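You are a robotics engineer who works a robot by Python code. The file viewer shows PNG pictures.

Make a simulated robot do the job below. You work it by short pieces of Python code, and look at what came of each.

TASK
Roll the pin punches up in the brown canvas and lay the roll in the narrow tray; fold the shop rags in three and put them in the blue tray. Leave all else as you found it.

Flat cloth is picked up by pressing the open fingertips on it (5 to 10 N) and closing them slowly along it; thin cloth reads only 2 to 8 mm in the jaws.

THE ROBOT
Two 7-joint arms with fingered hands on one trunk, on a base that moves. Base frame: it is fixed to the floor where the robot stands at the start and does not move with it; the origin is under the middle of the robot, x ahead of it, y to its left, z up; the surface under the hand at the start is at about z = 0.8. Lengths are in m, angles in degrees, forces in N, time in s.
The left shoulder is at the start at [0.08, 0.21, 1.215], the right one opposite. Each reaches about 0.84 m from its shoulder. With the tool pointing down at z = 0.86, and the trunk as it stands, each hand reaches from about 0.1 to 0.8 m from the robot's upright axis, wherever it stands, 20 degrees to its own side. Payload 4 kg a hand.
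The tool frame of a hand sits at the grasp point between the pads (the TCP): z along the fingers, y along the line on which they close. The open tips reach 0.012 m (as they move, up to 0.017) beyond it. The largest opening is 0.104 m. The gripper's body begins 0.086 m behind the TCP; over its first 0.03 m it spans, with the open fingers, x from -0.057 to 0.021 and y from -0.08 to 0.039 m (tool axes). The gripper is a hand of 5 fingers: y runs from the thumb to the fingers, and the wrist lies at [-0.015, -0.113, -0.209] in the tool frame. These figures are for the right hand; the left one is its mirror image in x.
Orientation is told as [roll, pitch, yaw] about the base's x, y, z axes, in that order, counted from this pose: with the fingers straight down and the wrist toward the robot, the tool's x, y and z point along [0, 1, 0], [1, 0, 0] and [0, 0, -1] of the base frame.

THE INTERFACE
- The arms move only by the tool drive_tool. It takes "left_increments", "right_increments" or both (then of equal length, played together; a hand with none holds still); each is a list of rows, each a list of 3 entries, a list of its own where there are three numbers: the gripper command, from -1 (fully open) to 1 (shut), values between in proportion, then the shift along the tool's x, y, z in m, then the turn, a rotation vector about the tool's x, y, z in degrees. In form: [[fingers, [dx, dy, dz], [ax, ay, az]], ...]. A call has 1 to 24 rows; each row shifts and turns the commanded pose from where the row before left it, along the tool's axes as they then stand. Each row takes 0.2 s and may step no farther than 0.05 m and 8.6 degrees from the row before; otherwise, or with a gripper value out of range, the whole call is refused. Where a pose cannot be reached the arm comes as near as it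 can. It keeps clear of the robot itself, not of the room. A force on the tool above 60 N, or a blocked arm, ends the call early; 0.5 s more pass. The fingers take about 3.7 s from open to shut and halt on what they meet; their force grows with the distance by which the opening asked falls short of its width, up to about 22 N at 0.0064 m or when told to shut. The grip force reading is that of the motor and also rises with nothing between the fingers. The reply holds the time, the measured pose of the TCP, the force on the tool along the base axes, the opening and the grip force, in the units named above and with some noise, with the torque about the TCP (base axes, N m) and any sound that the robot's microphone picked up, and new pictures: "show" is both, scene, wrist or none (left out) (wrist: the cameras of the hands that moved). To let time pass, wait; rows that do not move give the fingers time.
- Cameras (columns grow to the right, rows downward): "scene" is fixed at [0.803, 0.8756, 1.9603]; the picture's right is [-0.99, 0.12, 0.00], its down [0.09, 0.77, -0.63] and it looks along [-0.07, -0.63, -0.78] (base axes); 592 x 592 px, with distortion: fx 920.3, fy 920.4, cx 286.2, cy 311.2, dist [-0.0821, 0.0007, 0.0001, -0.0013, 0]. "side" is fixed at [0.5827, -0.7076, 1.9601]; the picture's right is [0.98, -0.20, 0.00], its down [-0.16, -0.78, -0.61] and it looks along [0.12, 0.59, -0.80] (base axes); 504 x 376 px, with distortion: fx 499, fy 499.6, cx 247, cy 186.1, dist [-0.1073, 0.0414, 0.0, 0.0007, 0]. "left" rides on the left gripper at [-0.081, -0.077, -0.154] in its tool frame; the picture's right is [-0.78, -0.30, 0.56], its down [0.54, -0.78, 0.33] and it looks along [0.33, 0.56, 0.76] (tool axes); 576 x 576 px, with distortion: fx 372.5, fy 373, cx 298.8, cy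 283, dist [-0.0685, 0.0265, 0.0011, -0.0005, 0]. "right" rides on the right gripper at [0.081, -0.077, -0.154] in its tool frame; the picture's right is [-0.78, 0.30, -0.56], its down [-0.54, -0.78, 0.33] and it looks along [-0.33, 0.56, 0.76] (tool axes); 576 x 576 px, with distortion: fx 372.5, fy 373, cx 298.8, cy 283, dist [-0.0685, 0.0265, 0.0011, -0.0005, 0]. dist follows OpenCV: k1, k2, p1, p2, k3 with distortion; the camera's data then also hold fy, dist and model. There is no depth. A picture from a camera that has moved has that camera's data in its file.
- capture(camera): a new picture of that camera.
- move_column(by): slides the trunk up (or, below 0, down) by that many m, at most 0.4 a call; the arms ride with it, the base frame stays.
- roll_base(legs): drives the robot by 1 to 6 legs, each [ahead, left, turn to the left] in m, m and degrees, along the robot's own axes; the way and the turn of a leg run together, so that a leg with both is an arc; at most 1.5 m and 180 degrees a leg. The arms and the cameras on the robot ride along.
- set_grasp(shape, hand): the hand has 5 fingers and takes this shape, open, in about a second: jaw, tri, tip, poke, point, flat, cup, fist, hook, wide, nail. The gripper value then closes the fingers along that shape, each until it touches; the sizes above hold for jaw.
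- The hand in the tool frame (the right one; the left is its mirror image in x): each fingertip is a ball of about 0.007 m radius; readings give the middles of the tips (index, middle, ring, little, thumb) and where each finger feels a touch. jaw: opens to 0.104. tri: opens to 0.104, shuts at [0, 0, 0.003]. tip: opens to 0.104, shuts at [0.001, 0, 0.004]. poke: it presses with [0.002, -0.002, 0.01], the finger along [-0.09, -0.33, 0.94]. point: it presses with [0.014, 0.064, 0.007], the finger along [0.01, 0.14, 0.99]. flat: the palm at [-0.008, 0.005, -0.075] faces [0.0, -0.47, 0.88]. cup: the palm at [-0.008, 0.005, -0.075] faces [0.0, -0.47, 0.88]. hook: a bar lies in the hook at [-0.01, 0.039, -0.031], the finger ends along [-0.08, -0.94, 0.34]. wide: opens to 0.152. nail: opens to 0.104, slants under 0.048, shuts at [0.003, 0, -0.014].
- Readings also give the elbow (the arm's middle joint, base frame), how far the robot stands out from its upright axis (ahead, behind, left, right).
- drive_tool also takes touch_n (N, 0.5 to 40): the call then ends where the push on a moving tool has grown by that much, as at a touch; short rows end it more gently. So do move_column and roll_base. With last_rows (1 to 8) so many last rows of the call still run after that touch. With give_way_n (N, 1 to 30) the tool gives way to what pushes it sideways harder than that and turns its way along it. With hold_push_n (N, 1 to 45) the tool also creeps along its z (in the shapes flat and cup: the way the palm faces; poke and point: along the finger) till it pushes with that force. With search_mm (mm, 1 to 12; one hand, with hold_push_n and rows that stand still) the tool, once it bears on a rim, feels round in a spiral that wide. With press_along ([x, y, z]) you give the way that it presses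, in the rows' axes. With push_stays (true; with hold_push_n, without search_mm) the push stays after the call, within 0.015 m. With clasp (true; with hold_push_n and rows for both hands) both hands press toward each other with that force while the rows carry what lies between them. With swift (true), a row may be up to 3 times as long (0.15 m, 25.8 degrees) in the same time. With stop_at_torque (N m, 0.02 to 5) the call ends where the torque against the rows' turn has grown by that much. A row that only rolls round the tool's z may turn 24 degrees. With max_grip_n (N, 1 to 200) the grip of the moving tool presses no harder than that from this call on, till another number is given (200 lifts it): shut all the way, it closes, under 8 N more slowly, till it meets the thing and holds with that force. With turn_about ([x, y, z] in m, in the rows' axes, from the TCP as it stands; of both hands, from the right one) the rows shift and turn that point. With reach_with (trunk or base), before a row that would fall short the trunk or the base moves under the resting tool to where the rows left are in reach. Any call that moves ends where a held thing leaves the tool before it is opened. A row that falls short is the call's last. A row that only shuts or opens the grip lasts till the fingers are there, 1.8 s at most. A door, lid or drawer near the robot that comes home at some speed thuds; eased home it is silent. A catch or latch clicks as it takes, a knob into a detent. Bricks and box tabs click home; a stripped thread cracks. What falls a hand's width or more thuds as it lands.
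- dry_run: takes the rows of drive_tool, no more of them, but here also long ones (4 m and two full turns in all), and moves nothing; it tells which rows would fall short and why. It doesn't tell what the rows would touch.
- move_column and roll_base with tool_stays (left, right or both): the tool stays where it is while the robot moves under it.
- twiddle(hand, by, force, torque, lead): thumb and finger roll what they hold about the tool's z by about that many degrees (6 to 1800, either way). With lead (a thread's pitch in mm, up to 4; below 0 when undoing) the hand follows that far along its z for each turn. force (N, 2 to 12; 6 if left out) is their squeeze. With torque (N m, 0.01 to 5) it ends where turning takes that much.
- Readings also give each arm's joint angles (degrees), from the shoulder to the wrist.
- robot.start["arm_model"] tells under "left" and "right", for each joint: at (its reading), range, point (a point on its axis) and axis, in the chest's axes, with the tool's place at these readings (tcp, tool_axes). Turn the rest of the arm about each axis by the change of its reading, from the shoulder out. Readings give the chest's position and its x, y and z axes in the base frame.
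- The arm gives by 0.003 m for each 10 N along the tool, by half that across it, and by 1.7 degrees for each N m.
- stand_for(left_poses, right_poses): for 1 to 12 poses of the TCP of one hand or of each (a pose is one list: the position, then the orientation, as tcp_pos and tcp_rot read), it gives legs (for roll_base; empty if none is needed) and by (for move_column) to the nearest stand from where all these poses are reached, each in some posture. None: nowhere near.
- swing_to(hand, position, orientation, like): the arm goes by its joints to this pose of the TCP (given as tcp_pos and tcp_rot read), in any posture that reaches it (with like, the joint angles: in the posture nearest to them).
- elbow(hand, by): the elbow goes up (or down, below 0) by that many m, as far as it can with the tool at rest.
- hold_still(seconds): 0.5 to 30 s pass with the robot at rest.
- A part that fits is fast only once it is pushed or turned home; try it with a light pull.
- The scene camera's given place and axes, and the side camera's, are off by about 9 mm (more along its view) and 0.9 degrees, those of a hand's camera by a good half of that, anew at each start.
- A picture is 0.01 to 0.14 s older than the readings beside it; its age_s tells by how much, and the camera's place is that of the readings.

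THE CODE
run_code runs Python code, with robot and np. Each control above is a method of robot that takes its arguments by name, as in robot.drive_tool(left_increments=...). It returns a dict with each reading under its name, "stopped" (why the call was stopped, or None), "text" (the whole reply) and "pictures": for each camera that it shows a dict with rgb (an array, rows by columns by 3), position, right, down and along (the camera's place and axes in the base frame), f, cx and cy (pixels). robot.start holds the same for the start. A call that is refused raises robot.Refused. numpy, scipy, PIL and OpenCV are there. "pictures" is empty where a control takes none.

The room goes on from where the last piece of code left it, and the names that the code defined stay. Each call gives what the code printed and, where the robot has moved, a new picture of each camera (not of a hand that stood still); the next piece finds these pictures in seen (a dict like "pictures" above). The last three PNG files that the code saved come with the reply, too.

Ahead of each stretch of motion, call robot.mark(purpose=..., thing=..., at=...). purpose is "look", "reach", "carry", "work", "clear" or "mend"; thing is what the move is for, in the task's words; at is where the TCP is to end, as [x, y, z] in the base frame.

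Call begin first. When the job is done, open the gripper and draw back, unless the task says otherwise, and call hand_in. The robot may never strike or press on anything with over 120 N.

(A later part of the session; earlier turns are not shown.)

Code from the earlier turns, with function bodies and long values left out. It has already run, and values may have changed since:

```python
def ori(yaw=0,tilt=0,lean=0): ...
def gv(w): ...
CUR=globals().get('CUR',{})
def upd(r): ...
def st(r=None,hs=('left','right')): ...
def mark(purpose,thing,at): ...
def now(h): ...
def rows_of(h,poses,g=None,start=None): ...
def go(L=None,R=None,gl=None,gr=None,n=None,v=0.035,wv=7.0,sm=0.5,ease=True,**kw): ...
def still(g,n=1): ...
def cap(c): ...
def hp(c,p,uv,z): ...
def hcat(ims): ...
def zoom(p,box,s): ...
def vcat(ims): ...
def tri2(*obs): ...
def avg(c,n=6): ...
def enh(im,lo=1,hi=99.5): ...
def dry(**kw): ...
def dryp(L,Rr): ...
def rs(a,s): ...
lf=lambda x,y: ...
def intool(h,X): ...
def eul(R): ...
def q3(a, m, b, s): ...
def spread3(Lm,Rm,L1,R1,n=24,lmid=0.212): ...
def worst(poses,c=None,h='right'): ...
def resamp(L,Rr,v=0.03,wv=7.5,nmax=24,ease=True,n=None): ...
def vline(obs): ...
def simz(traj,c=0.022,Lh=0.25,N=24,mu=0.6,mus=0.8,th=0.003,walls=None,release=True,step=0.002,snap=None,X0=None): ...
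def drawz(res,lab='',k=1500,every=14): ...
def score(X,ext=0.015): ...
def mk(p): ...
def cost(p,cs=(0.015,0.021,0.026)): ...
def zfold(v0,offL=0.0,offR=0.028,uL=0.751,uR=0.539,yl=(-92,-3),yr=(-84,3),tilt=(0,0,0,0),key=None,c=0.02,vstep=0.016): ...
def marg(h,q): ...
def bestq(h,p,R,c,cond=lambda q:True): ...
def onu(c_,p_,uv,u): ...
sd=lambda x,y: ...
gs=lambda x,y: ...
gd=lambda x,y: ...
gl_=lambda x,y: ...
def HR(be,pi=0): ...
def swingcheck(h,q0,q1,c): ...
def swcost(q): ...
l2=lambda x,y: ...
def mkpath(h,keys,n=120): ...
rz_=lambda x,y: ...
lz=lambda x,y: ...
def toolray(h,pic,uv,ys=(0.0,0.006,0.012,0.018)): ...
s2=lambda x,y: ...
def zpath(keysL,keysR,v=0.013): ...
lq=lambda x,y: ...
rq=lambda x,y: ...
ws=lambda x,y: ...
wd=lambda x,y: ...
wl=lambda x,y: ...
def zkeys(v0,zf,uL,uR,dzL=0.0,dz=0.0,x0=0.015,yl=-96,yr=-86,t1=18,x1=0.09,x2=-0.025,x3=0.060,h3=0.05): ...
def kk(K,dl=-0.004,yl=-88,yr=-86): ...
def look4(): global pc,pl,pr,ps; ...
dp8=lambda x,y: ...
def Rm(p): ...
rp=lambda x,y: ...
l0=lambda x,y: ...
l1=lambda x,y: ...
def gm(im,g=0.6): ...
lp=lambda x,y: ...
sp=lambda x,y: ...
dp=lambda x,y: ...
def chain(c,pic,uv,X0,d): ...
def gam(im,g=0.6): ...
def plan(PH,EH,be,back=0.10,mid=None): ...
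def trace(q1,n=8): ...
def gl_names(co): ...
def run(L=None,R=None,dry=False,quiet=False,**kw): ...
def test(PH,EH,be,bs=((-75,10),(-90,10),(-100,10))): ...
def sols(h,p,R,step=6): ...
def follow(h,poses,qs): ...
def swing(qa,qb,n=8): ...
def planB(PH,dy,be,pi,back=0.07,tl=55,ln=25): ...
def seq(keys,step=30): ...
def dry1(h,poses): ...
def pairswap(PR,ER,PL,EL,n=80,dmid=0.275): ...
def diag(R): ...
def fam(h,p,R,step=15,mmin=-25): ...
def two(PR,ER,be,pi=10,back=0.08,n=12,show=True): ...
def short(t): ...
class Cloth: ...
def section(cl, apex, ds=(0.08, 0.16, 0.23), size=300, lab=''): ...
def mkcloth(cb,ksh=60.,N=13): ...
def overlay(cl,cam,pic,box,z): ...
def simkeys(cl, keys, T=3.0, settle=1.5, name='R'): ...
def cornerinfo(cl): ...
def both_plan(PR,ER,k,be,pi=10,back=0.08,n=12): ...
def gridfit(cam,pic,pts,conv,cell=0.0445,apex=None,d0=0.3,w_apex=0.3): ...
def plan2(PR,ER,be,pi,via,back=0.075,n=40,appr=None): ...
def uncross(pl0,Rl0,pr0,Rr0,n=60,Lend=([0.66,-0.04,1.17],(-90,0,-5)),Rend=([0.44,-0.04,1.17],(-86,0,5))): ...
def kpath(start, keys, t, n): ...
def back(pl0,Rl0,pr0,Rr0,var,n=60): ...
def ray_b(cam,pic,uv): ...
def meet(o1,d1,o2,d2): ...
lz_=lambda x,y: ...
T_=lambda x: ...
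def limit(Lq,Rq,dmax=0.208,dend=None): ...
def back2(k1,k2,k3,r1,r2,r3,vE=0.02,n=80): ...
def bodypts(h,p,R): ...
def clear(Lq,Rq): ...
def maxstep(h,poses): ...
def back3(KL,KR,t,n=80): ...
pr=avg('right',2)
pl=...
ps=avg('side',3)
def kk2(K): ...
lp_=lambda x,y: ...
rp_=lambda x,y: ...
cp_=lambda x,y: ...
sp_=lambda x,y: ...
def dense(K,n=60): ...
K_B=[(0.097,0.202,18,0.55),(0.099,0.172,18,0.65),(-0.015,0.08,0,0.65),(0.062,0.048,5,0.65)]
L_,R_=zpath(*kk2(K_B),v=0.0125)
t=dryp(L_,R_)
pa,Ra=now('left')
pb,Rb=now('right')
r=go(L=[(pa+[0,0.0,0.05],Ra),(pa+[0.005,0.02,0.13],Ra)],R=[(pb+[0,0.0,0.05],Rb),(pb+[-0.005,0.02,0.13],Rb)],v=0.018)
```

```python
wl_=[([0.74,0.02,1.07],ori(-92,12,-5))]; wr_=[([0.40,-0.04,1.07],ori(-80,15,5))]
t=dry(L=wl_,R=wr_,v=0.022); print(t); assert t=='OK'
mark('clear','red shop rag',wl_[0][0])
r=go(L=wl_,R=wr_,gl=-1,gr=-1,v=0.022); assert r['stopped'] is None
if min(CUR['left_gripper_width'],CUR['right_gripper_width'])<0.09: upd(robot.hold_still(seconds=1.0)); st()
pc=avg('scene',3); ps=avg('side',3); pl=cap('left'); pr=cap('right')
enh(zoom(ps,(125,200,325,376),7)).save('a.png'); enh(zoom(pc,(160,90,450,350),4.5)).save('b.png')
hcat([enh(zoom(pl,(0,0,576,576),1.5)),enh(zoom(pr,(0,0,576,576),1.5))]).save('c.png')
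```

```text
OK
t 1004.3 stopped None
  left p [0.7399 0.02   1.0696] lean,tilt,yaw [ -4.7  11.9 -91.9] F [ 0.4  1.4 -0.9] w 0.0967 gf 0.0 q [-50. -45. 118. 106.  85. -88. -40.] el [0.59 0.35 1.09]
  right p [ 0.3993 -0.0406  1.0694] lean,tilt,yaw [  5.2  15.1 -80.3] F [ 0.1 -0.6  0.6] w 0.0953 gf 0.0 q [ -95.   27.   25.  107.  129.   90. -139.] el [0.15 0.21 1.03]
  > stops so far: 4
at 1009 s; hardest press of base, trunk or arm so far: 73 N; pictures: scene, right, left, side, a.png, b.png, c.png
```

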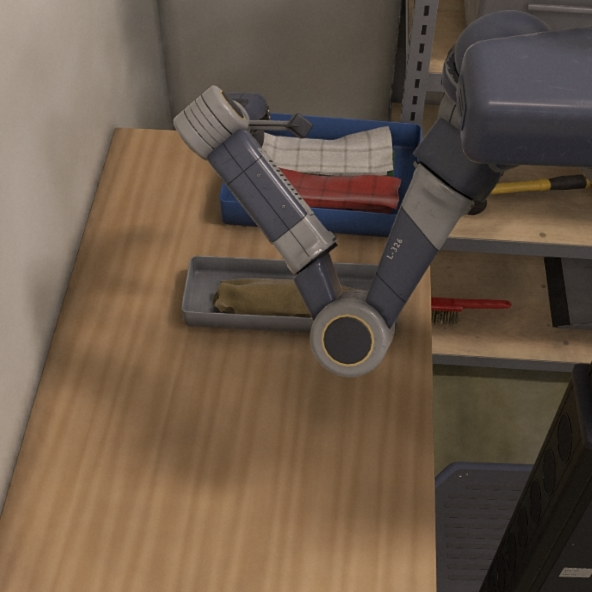

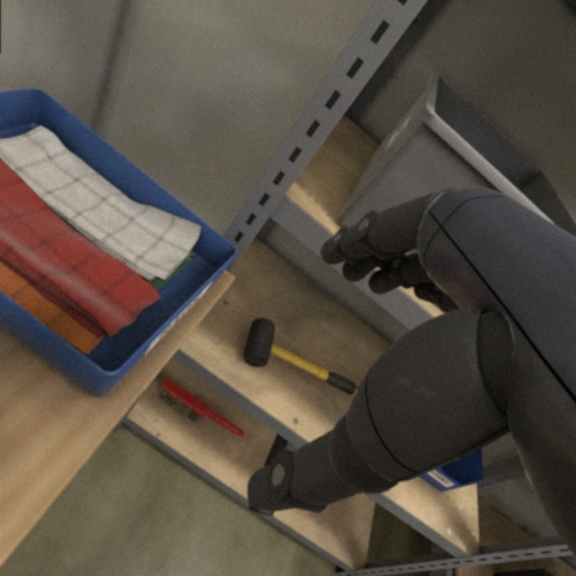

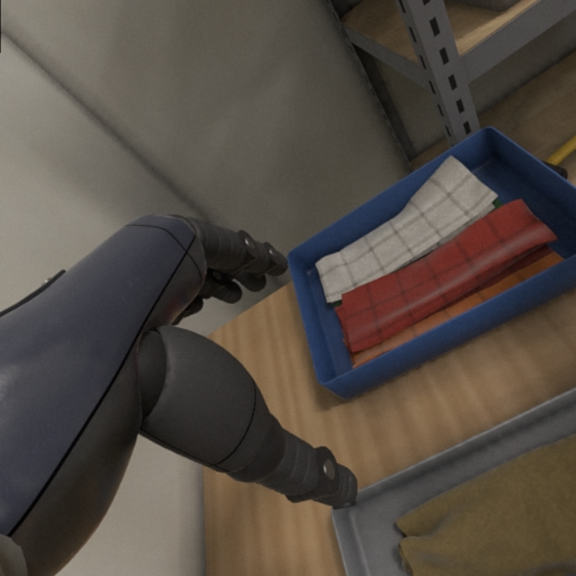

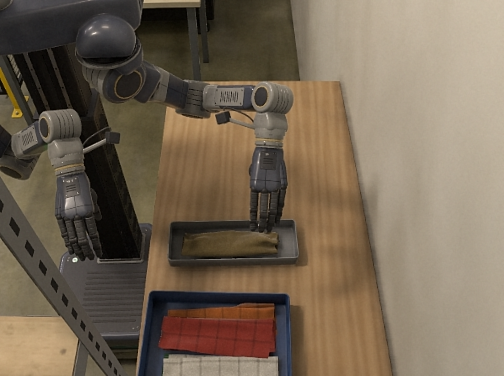

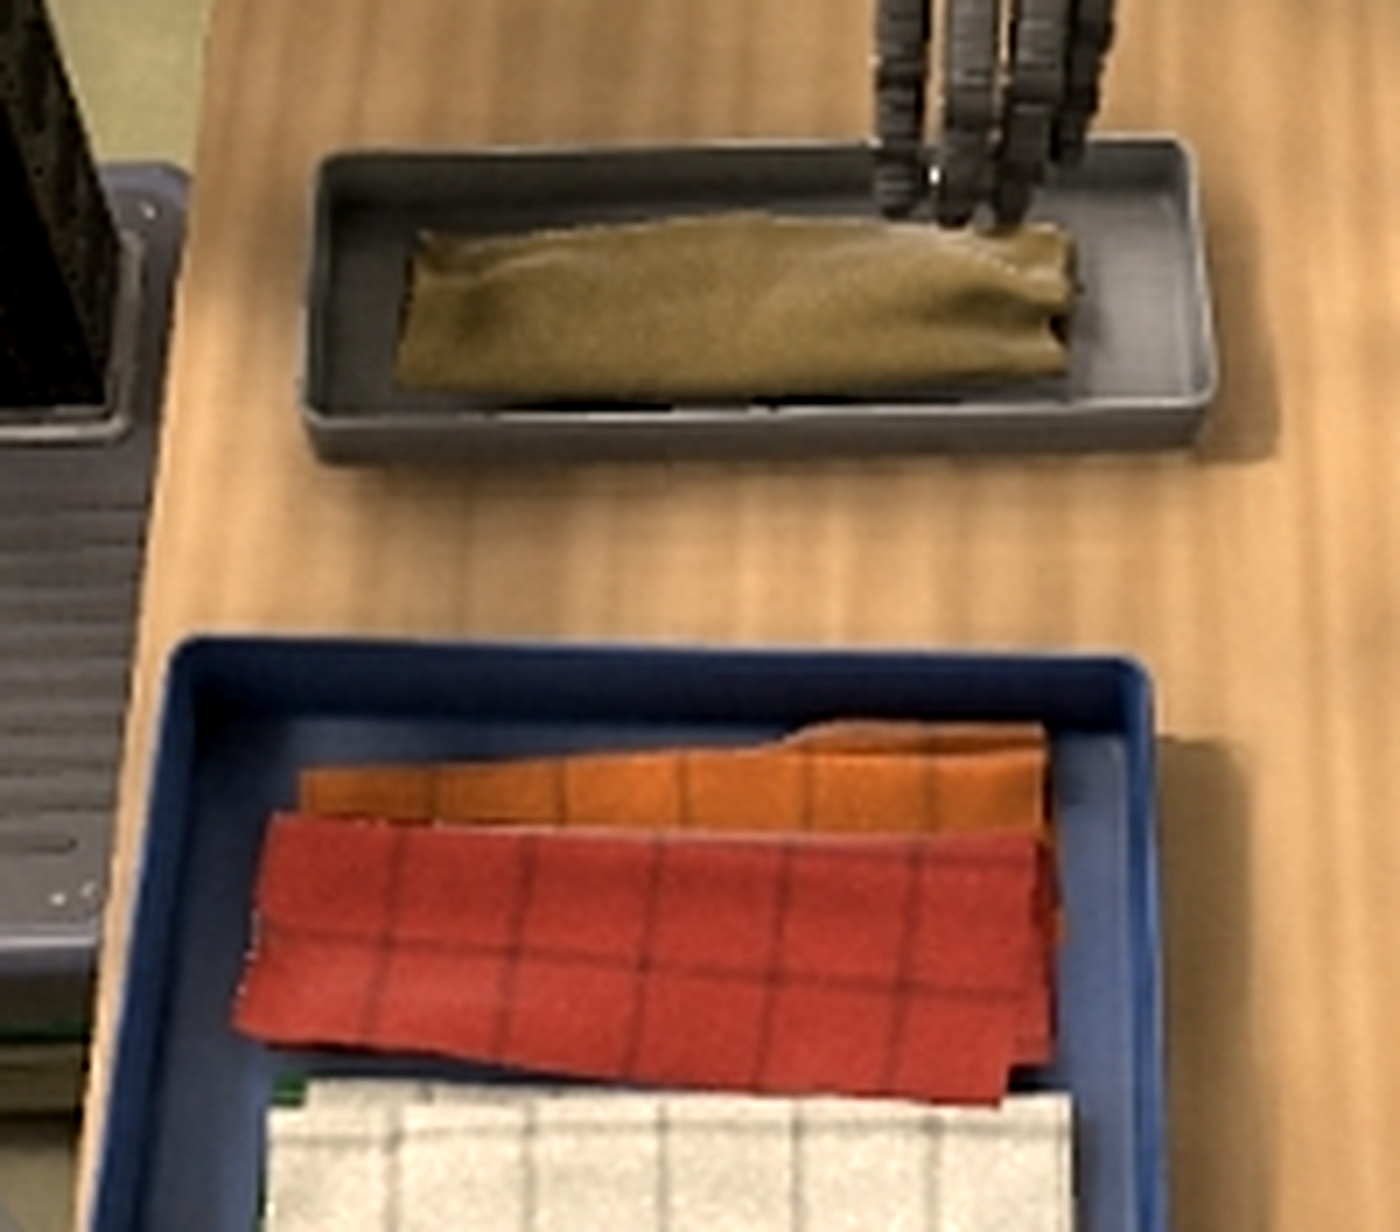

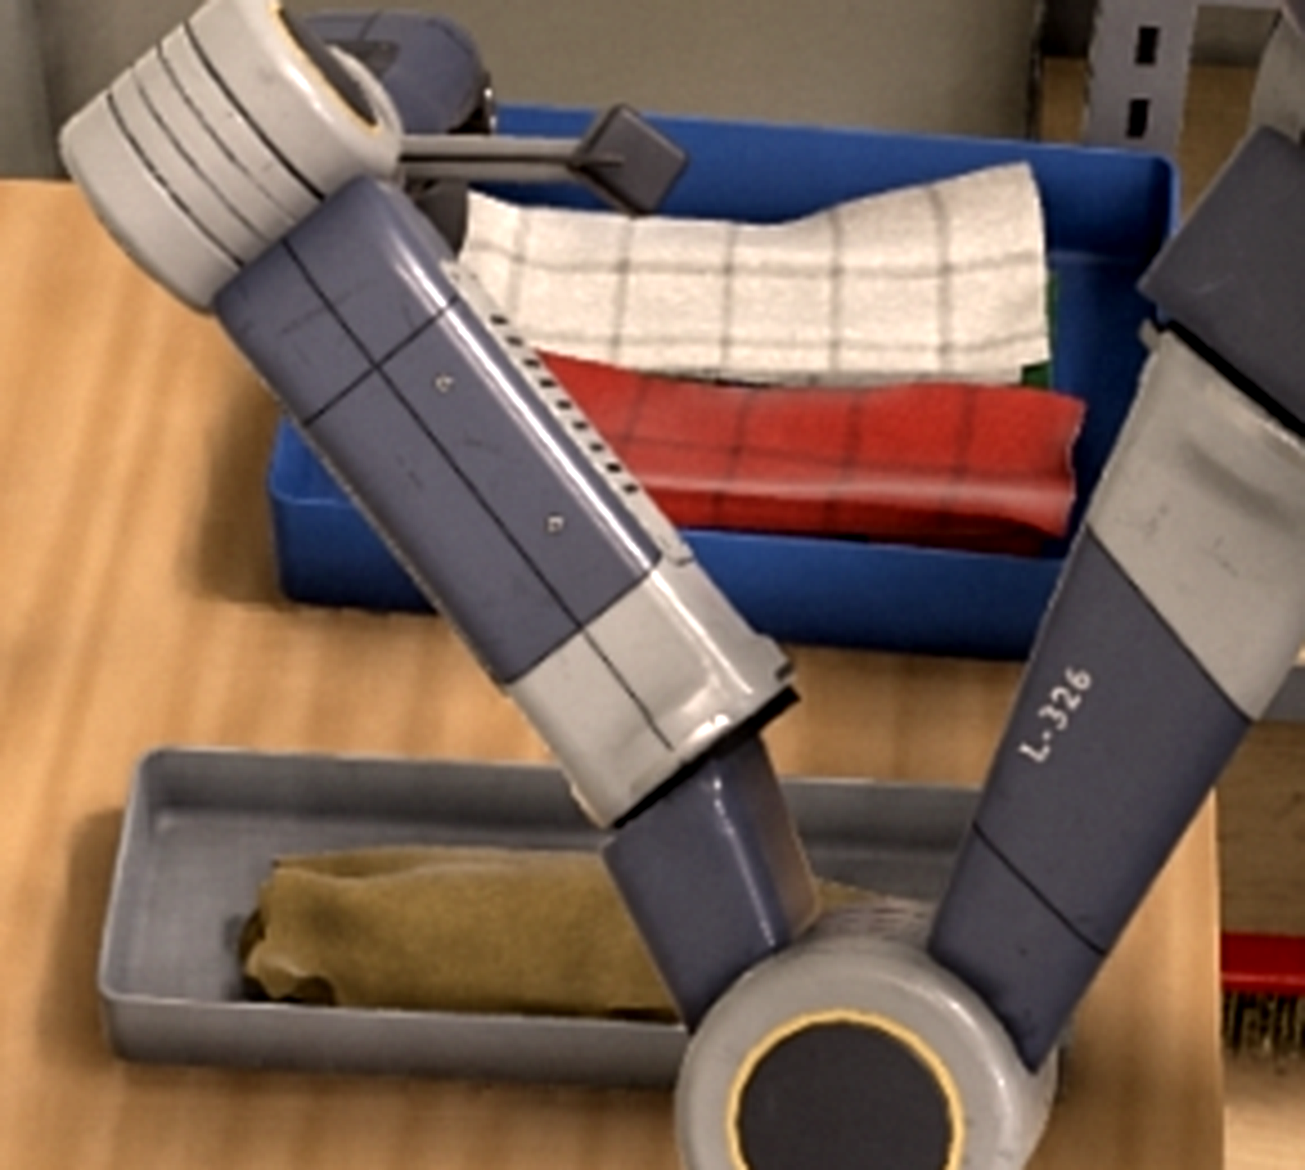

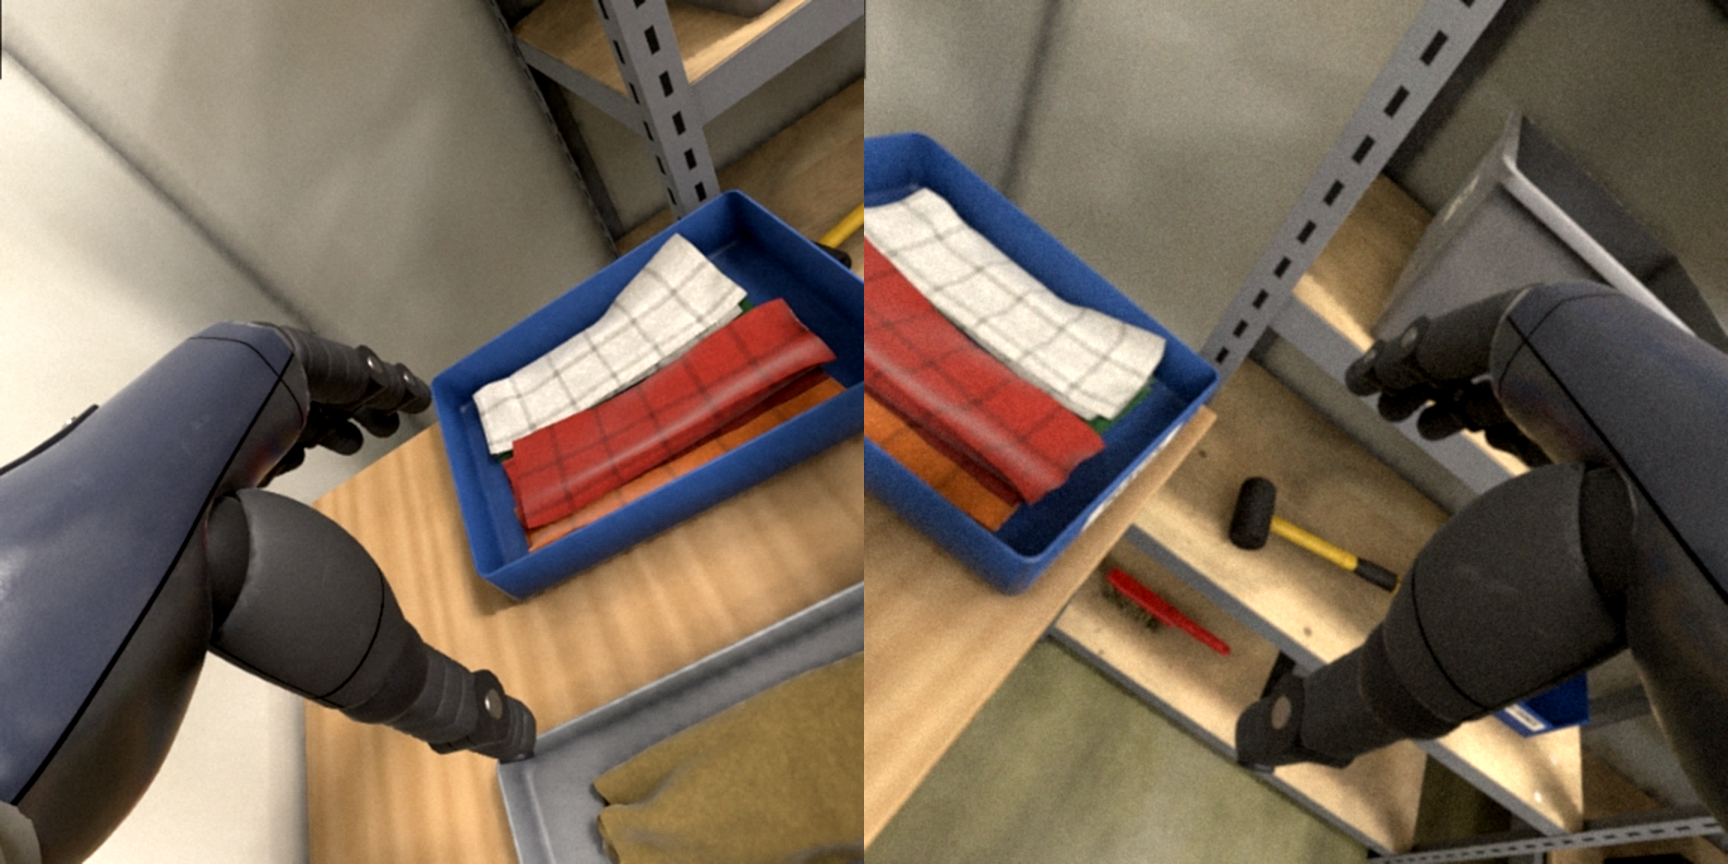

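```python
S0=robot.start['pictures']
vcat([hcat([enh(zoom(S0['scene'],(0,0,592,592),1.3)),enh(zoom(S0['side'],(0,0,504,376),2.0))]),hcat([enh(zoom(pc,(0,0,592,592),1.3)),enh(zoom(ps,(0,0,504,376),2.0))])]).save('a.png')
s7=lambda x,y:(125+x/7,200+y/7); c4=lambda x,y:(160+x/4.5,90+y/4.5); l15=lambda x,y:(x/1.5,y/1.5); r15=lambda x,y:((x-864)/1.5,y/1.5)
print('red',[hp('side',ps,s7(*a),0.823).round(3).tolist() for a in ((272,817),(1035,835),(1003,1105),(235,1028))])
print('white far corners',tri2(('left',pl,l15(678,234)),('scene',pc,c4(1028,163)),('right',pr,r15(1165,340))),tri2(('left',pl,l15(472,398)),('scene',pc,c4(468,193)),('right',pr,r15(925,188))))
print('white near corners',tri2(('left',pl,l15(747,295)),('scene',pc,c4(1050,362))),hp('left',pl,l15(490,453),0.818).round(3))
```

```text
red [[0.515, -0.127, 0.823], [0.78, -0.14, 0.823], [0.764, -0.234, 0.823], [0.508, -0.202, 0.823]]
white far corners (array([ 0.5294, -0.3131,  0.8485]), [0.0014, 0.0022, 0.0008]) (array([ 0.7668, -0.2874,  0.8417]), [0.0114, 0.0089, 0.0028])
white near corners (array([ 0.5177, -0.234 ,  0.8125]), [0.0013, 0.0013]) [ 0.788 -0.23   0.818]
at 1009 s; hardest press of base, trunk or arm so far: 73 N; pictures: a.png
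```

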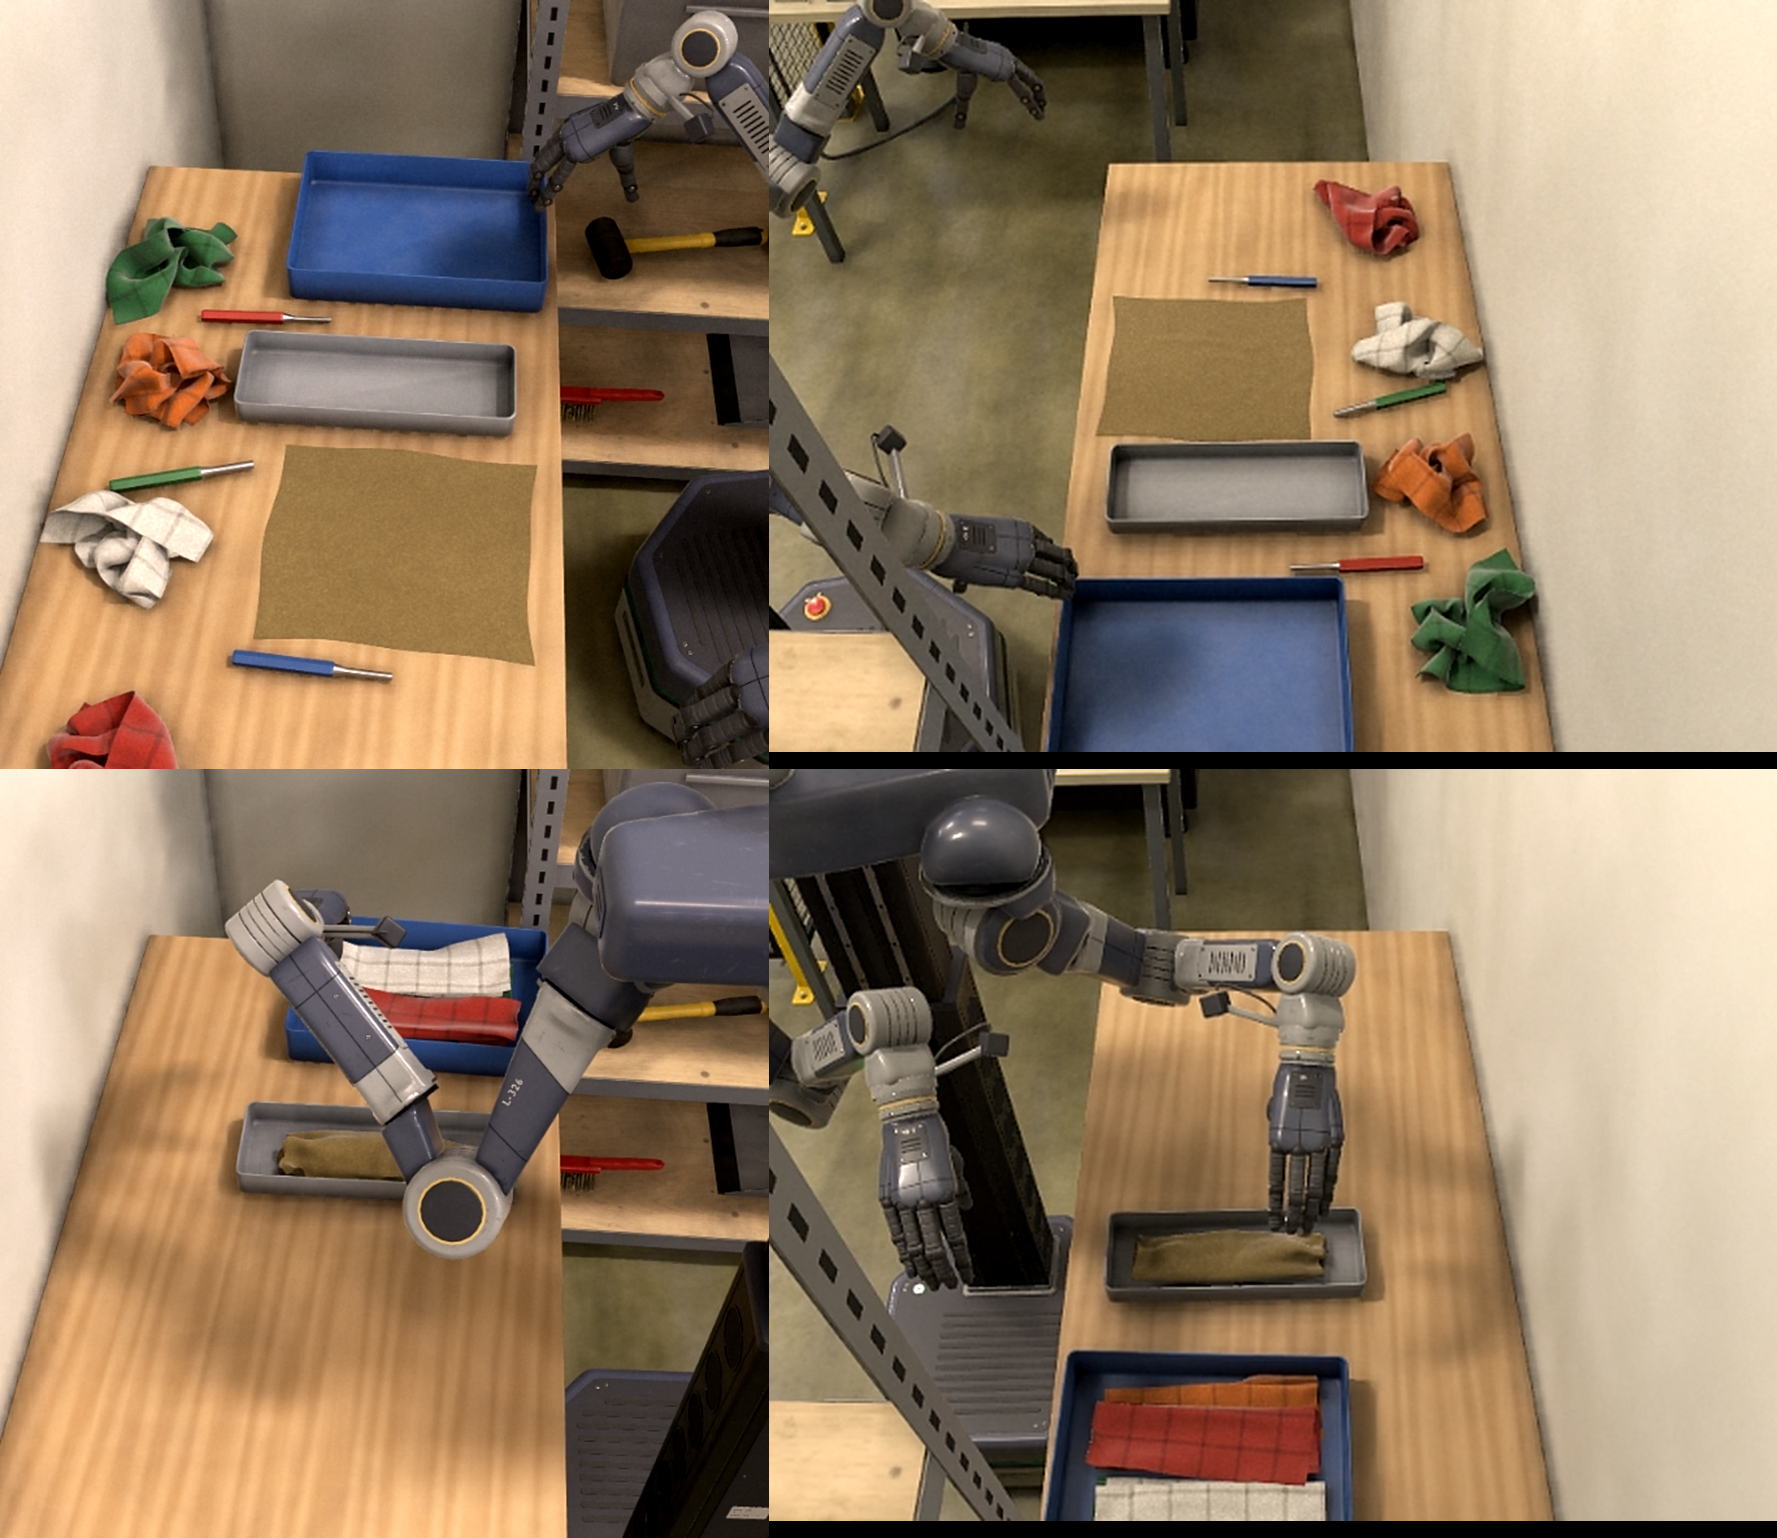

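Request:
hand_in()

```text
Handed in.
```

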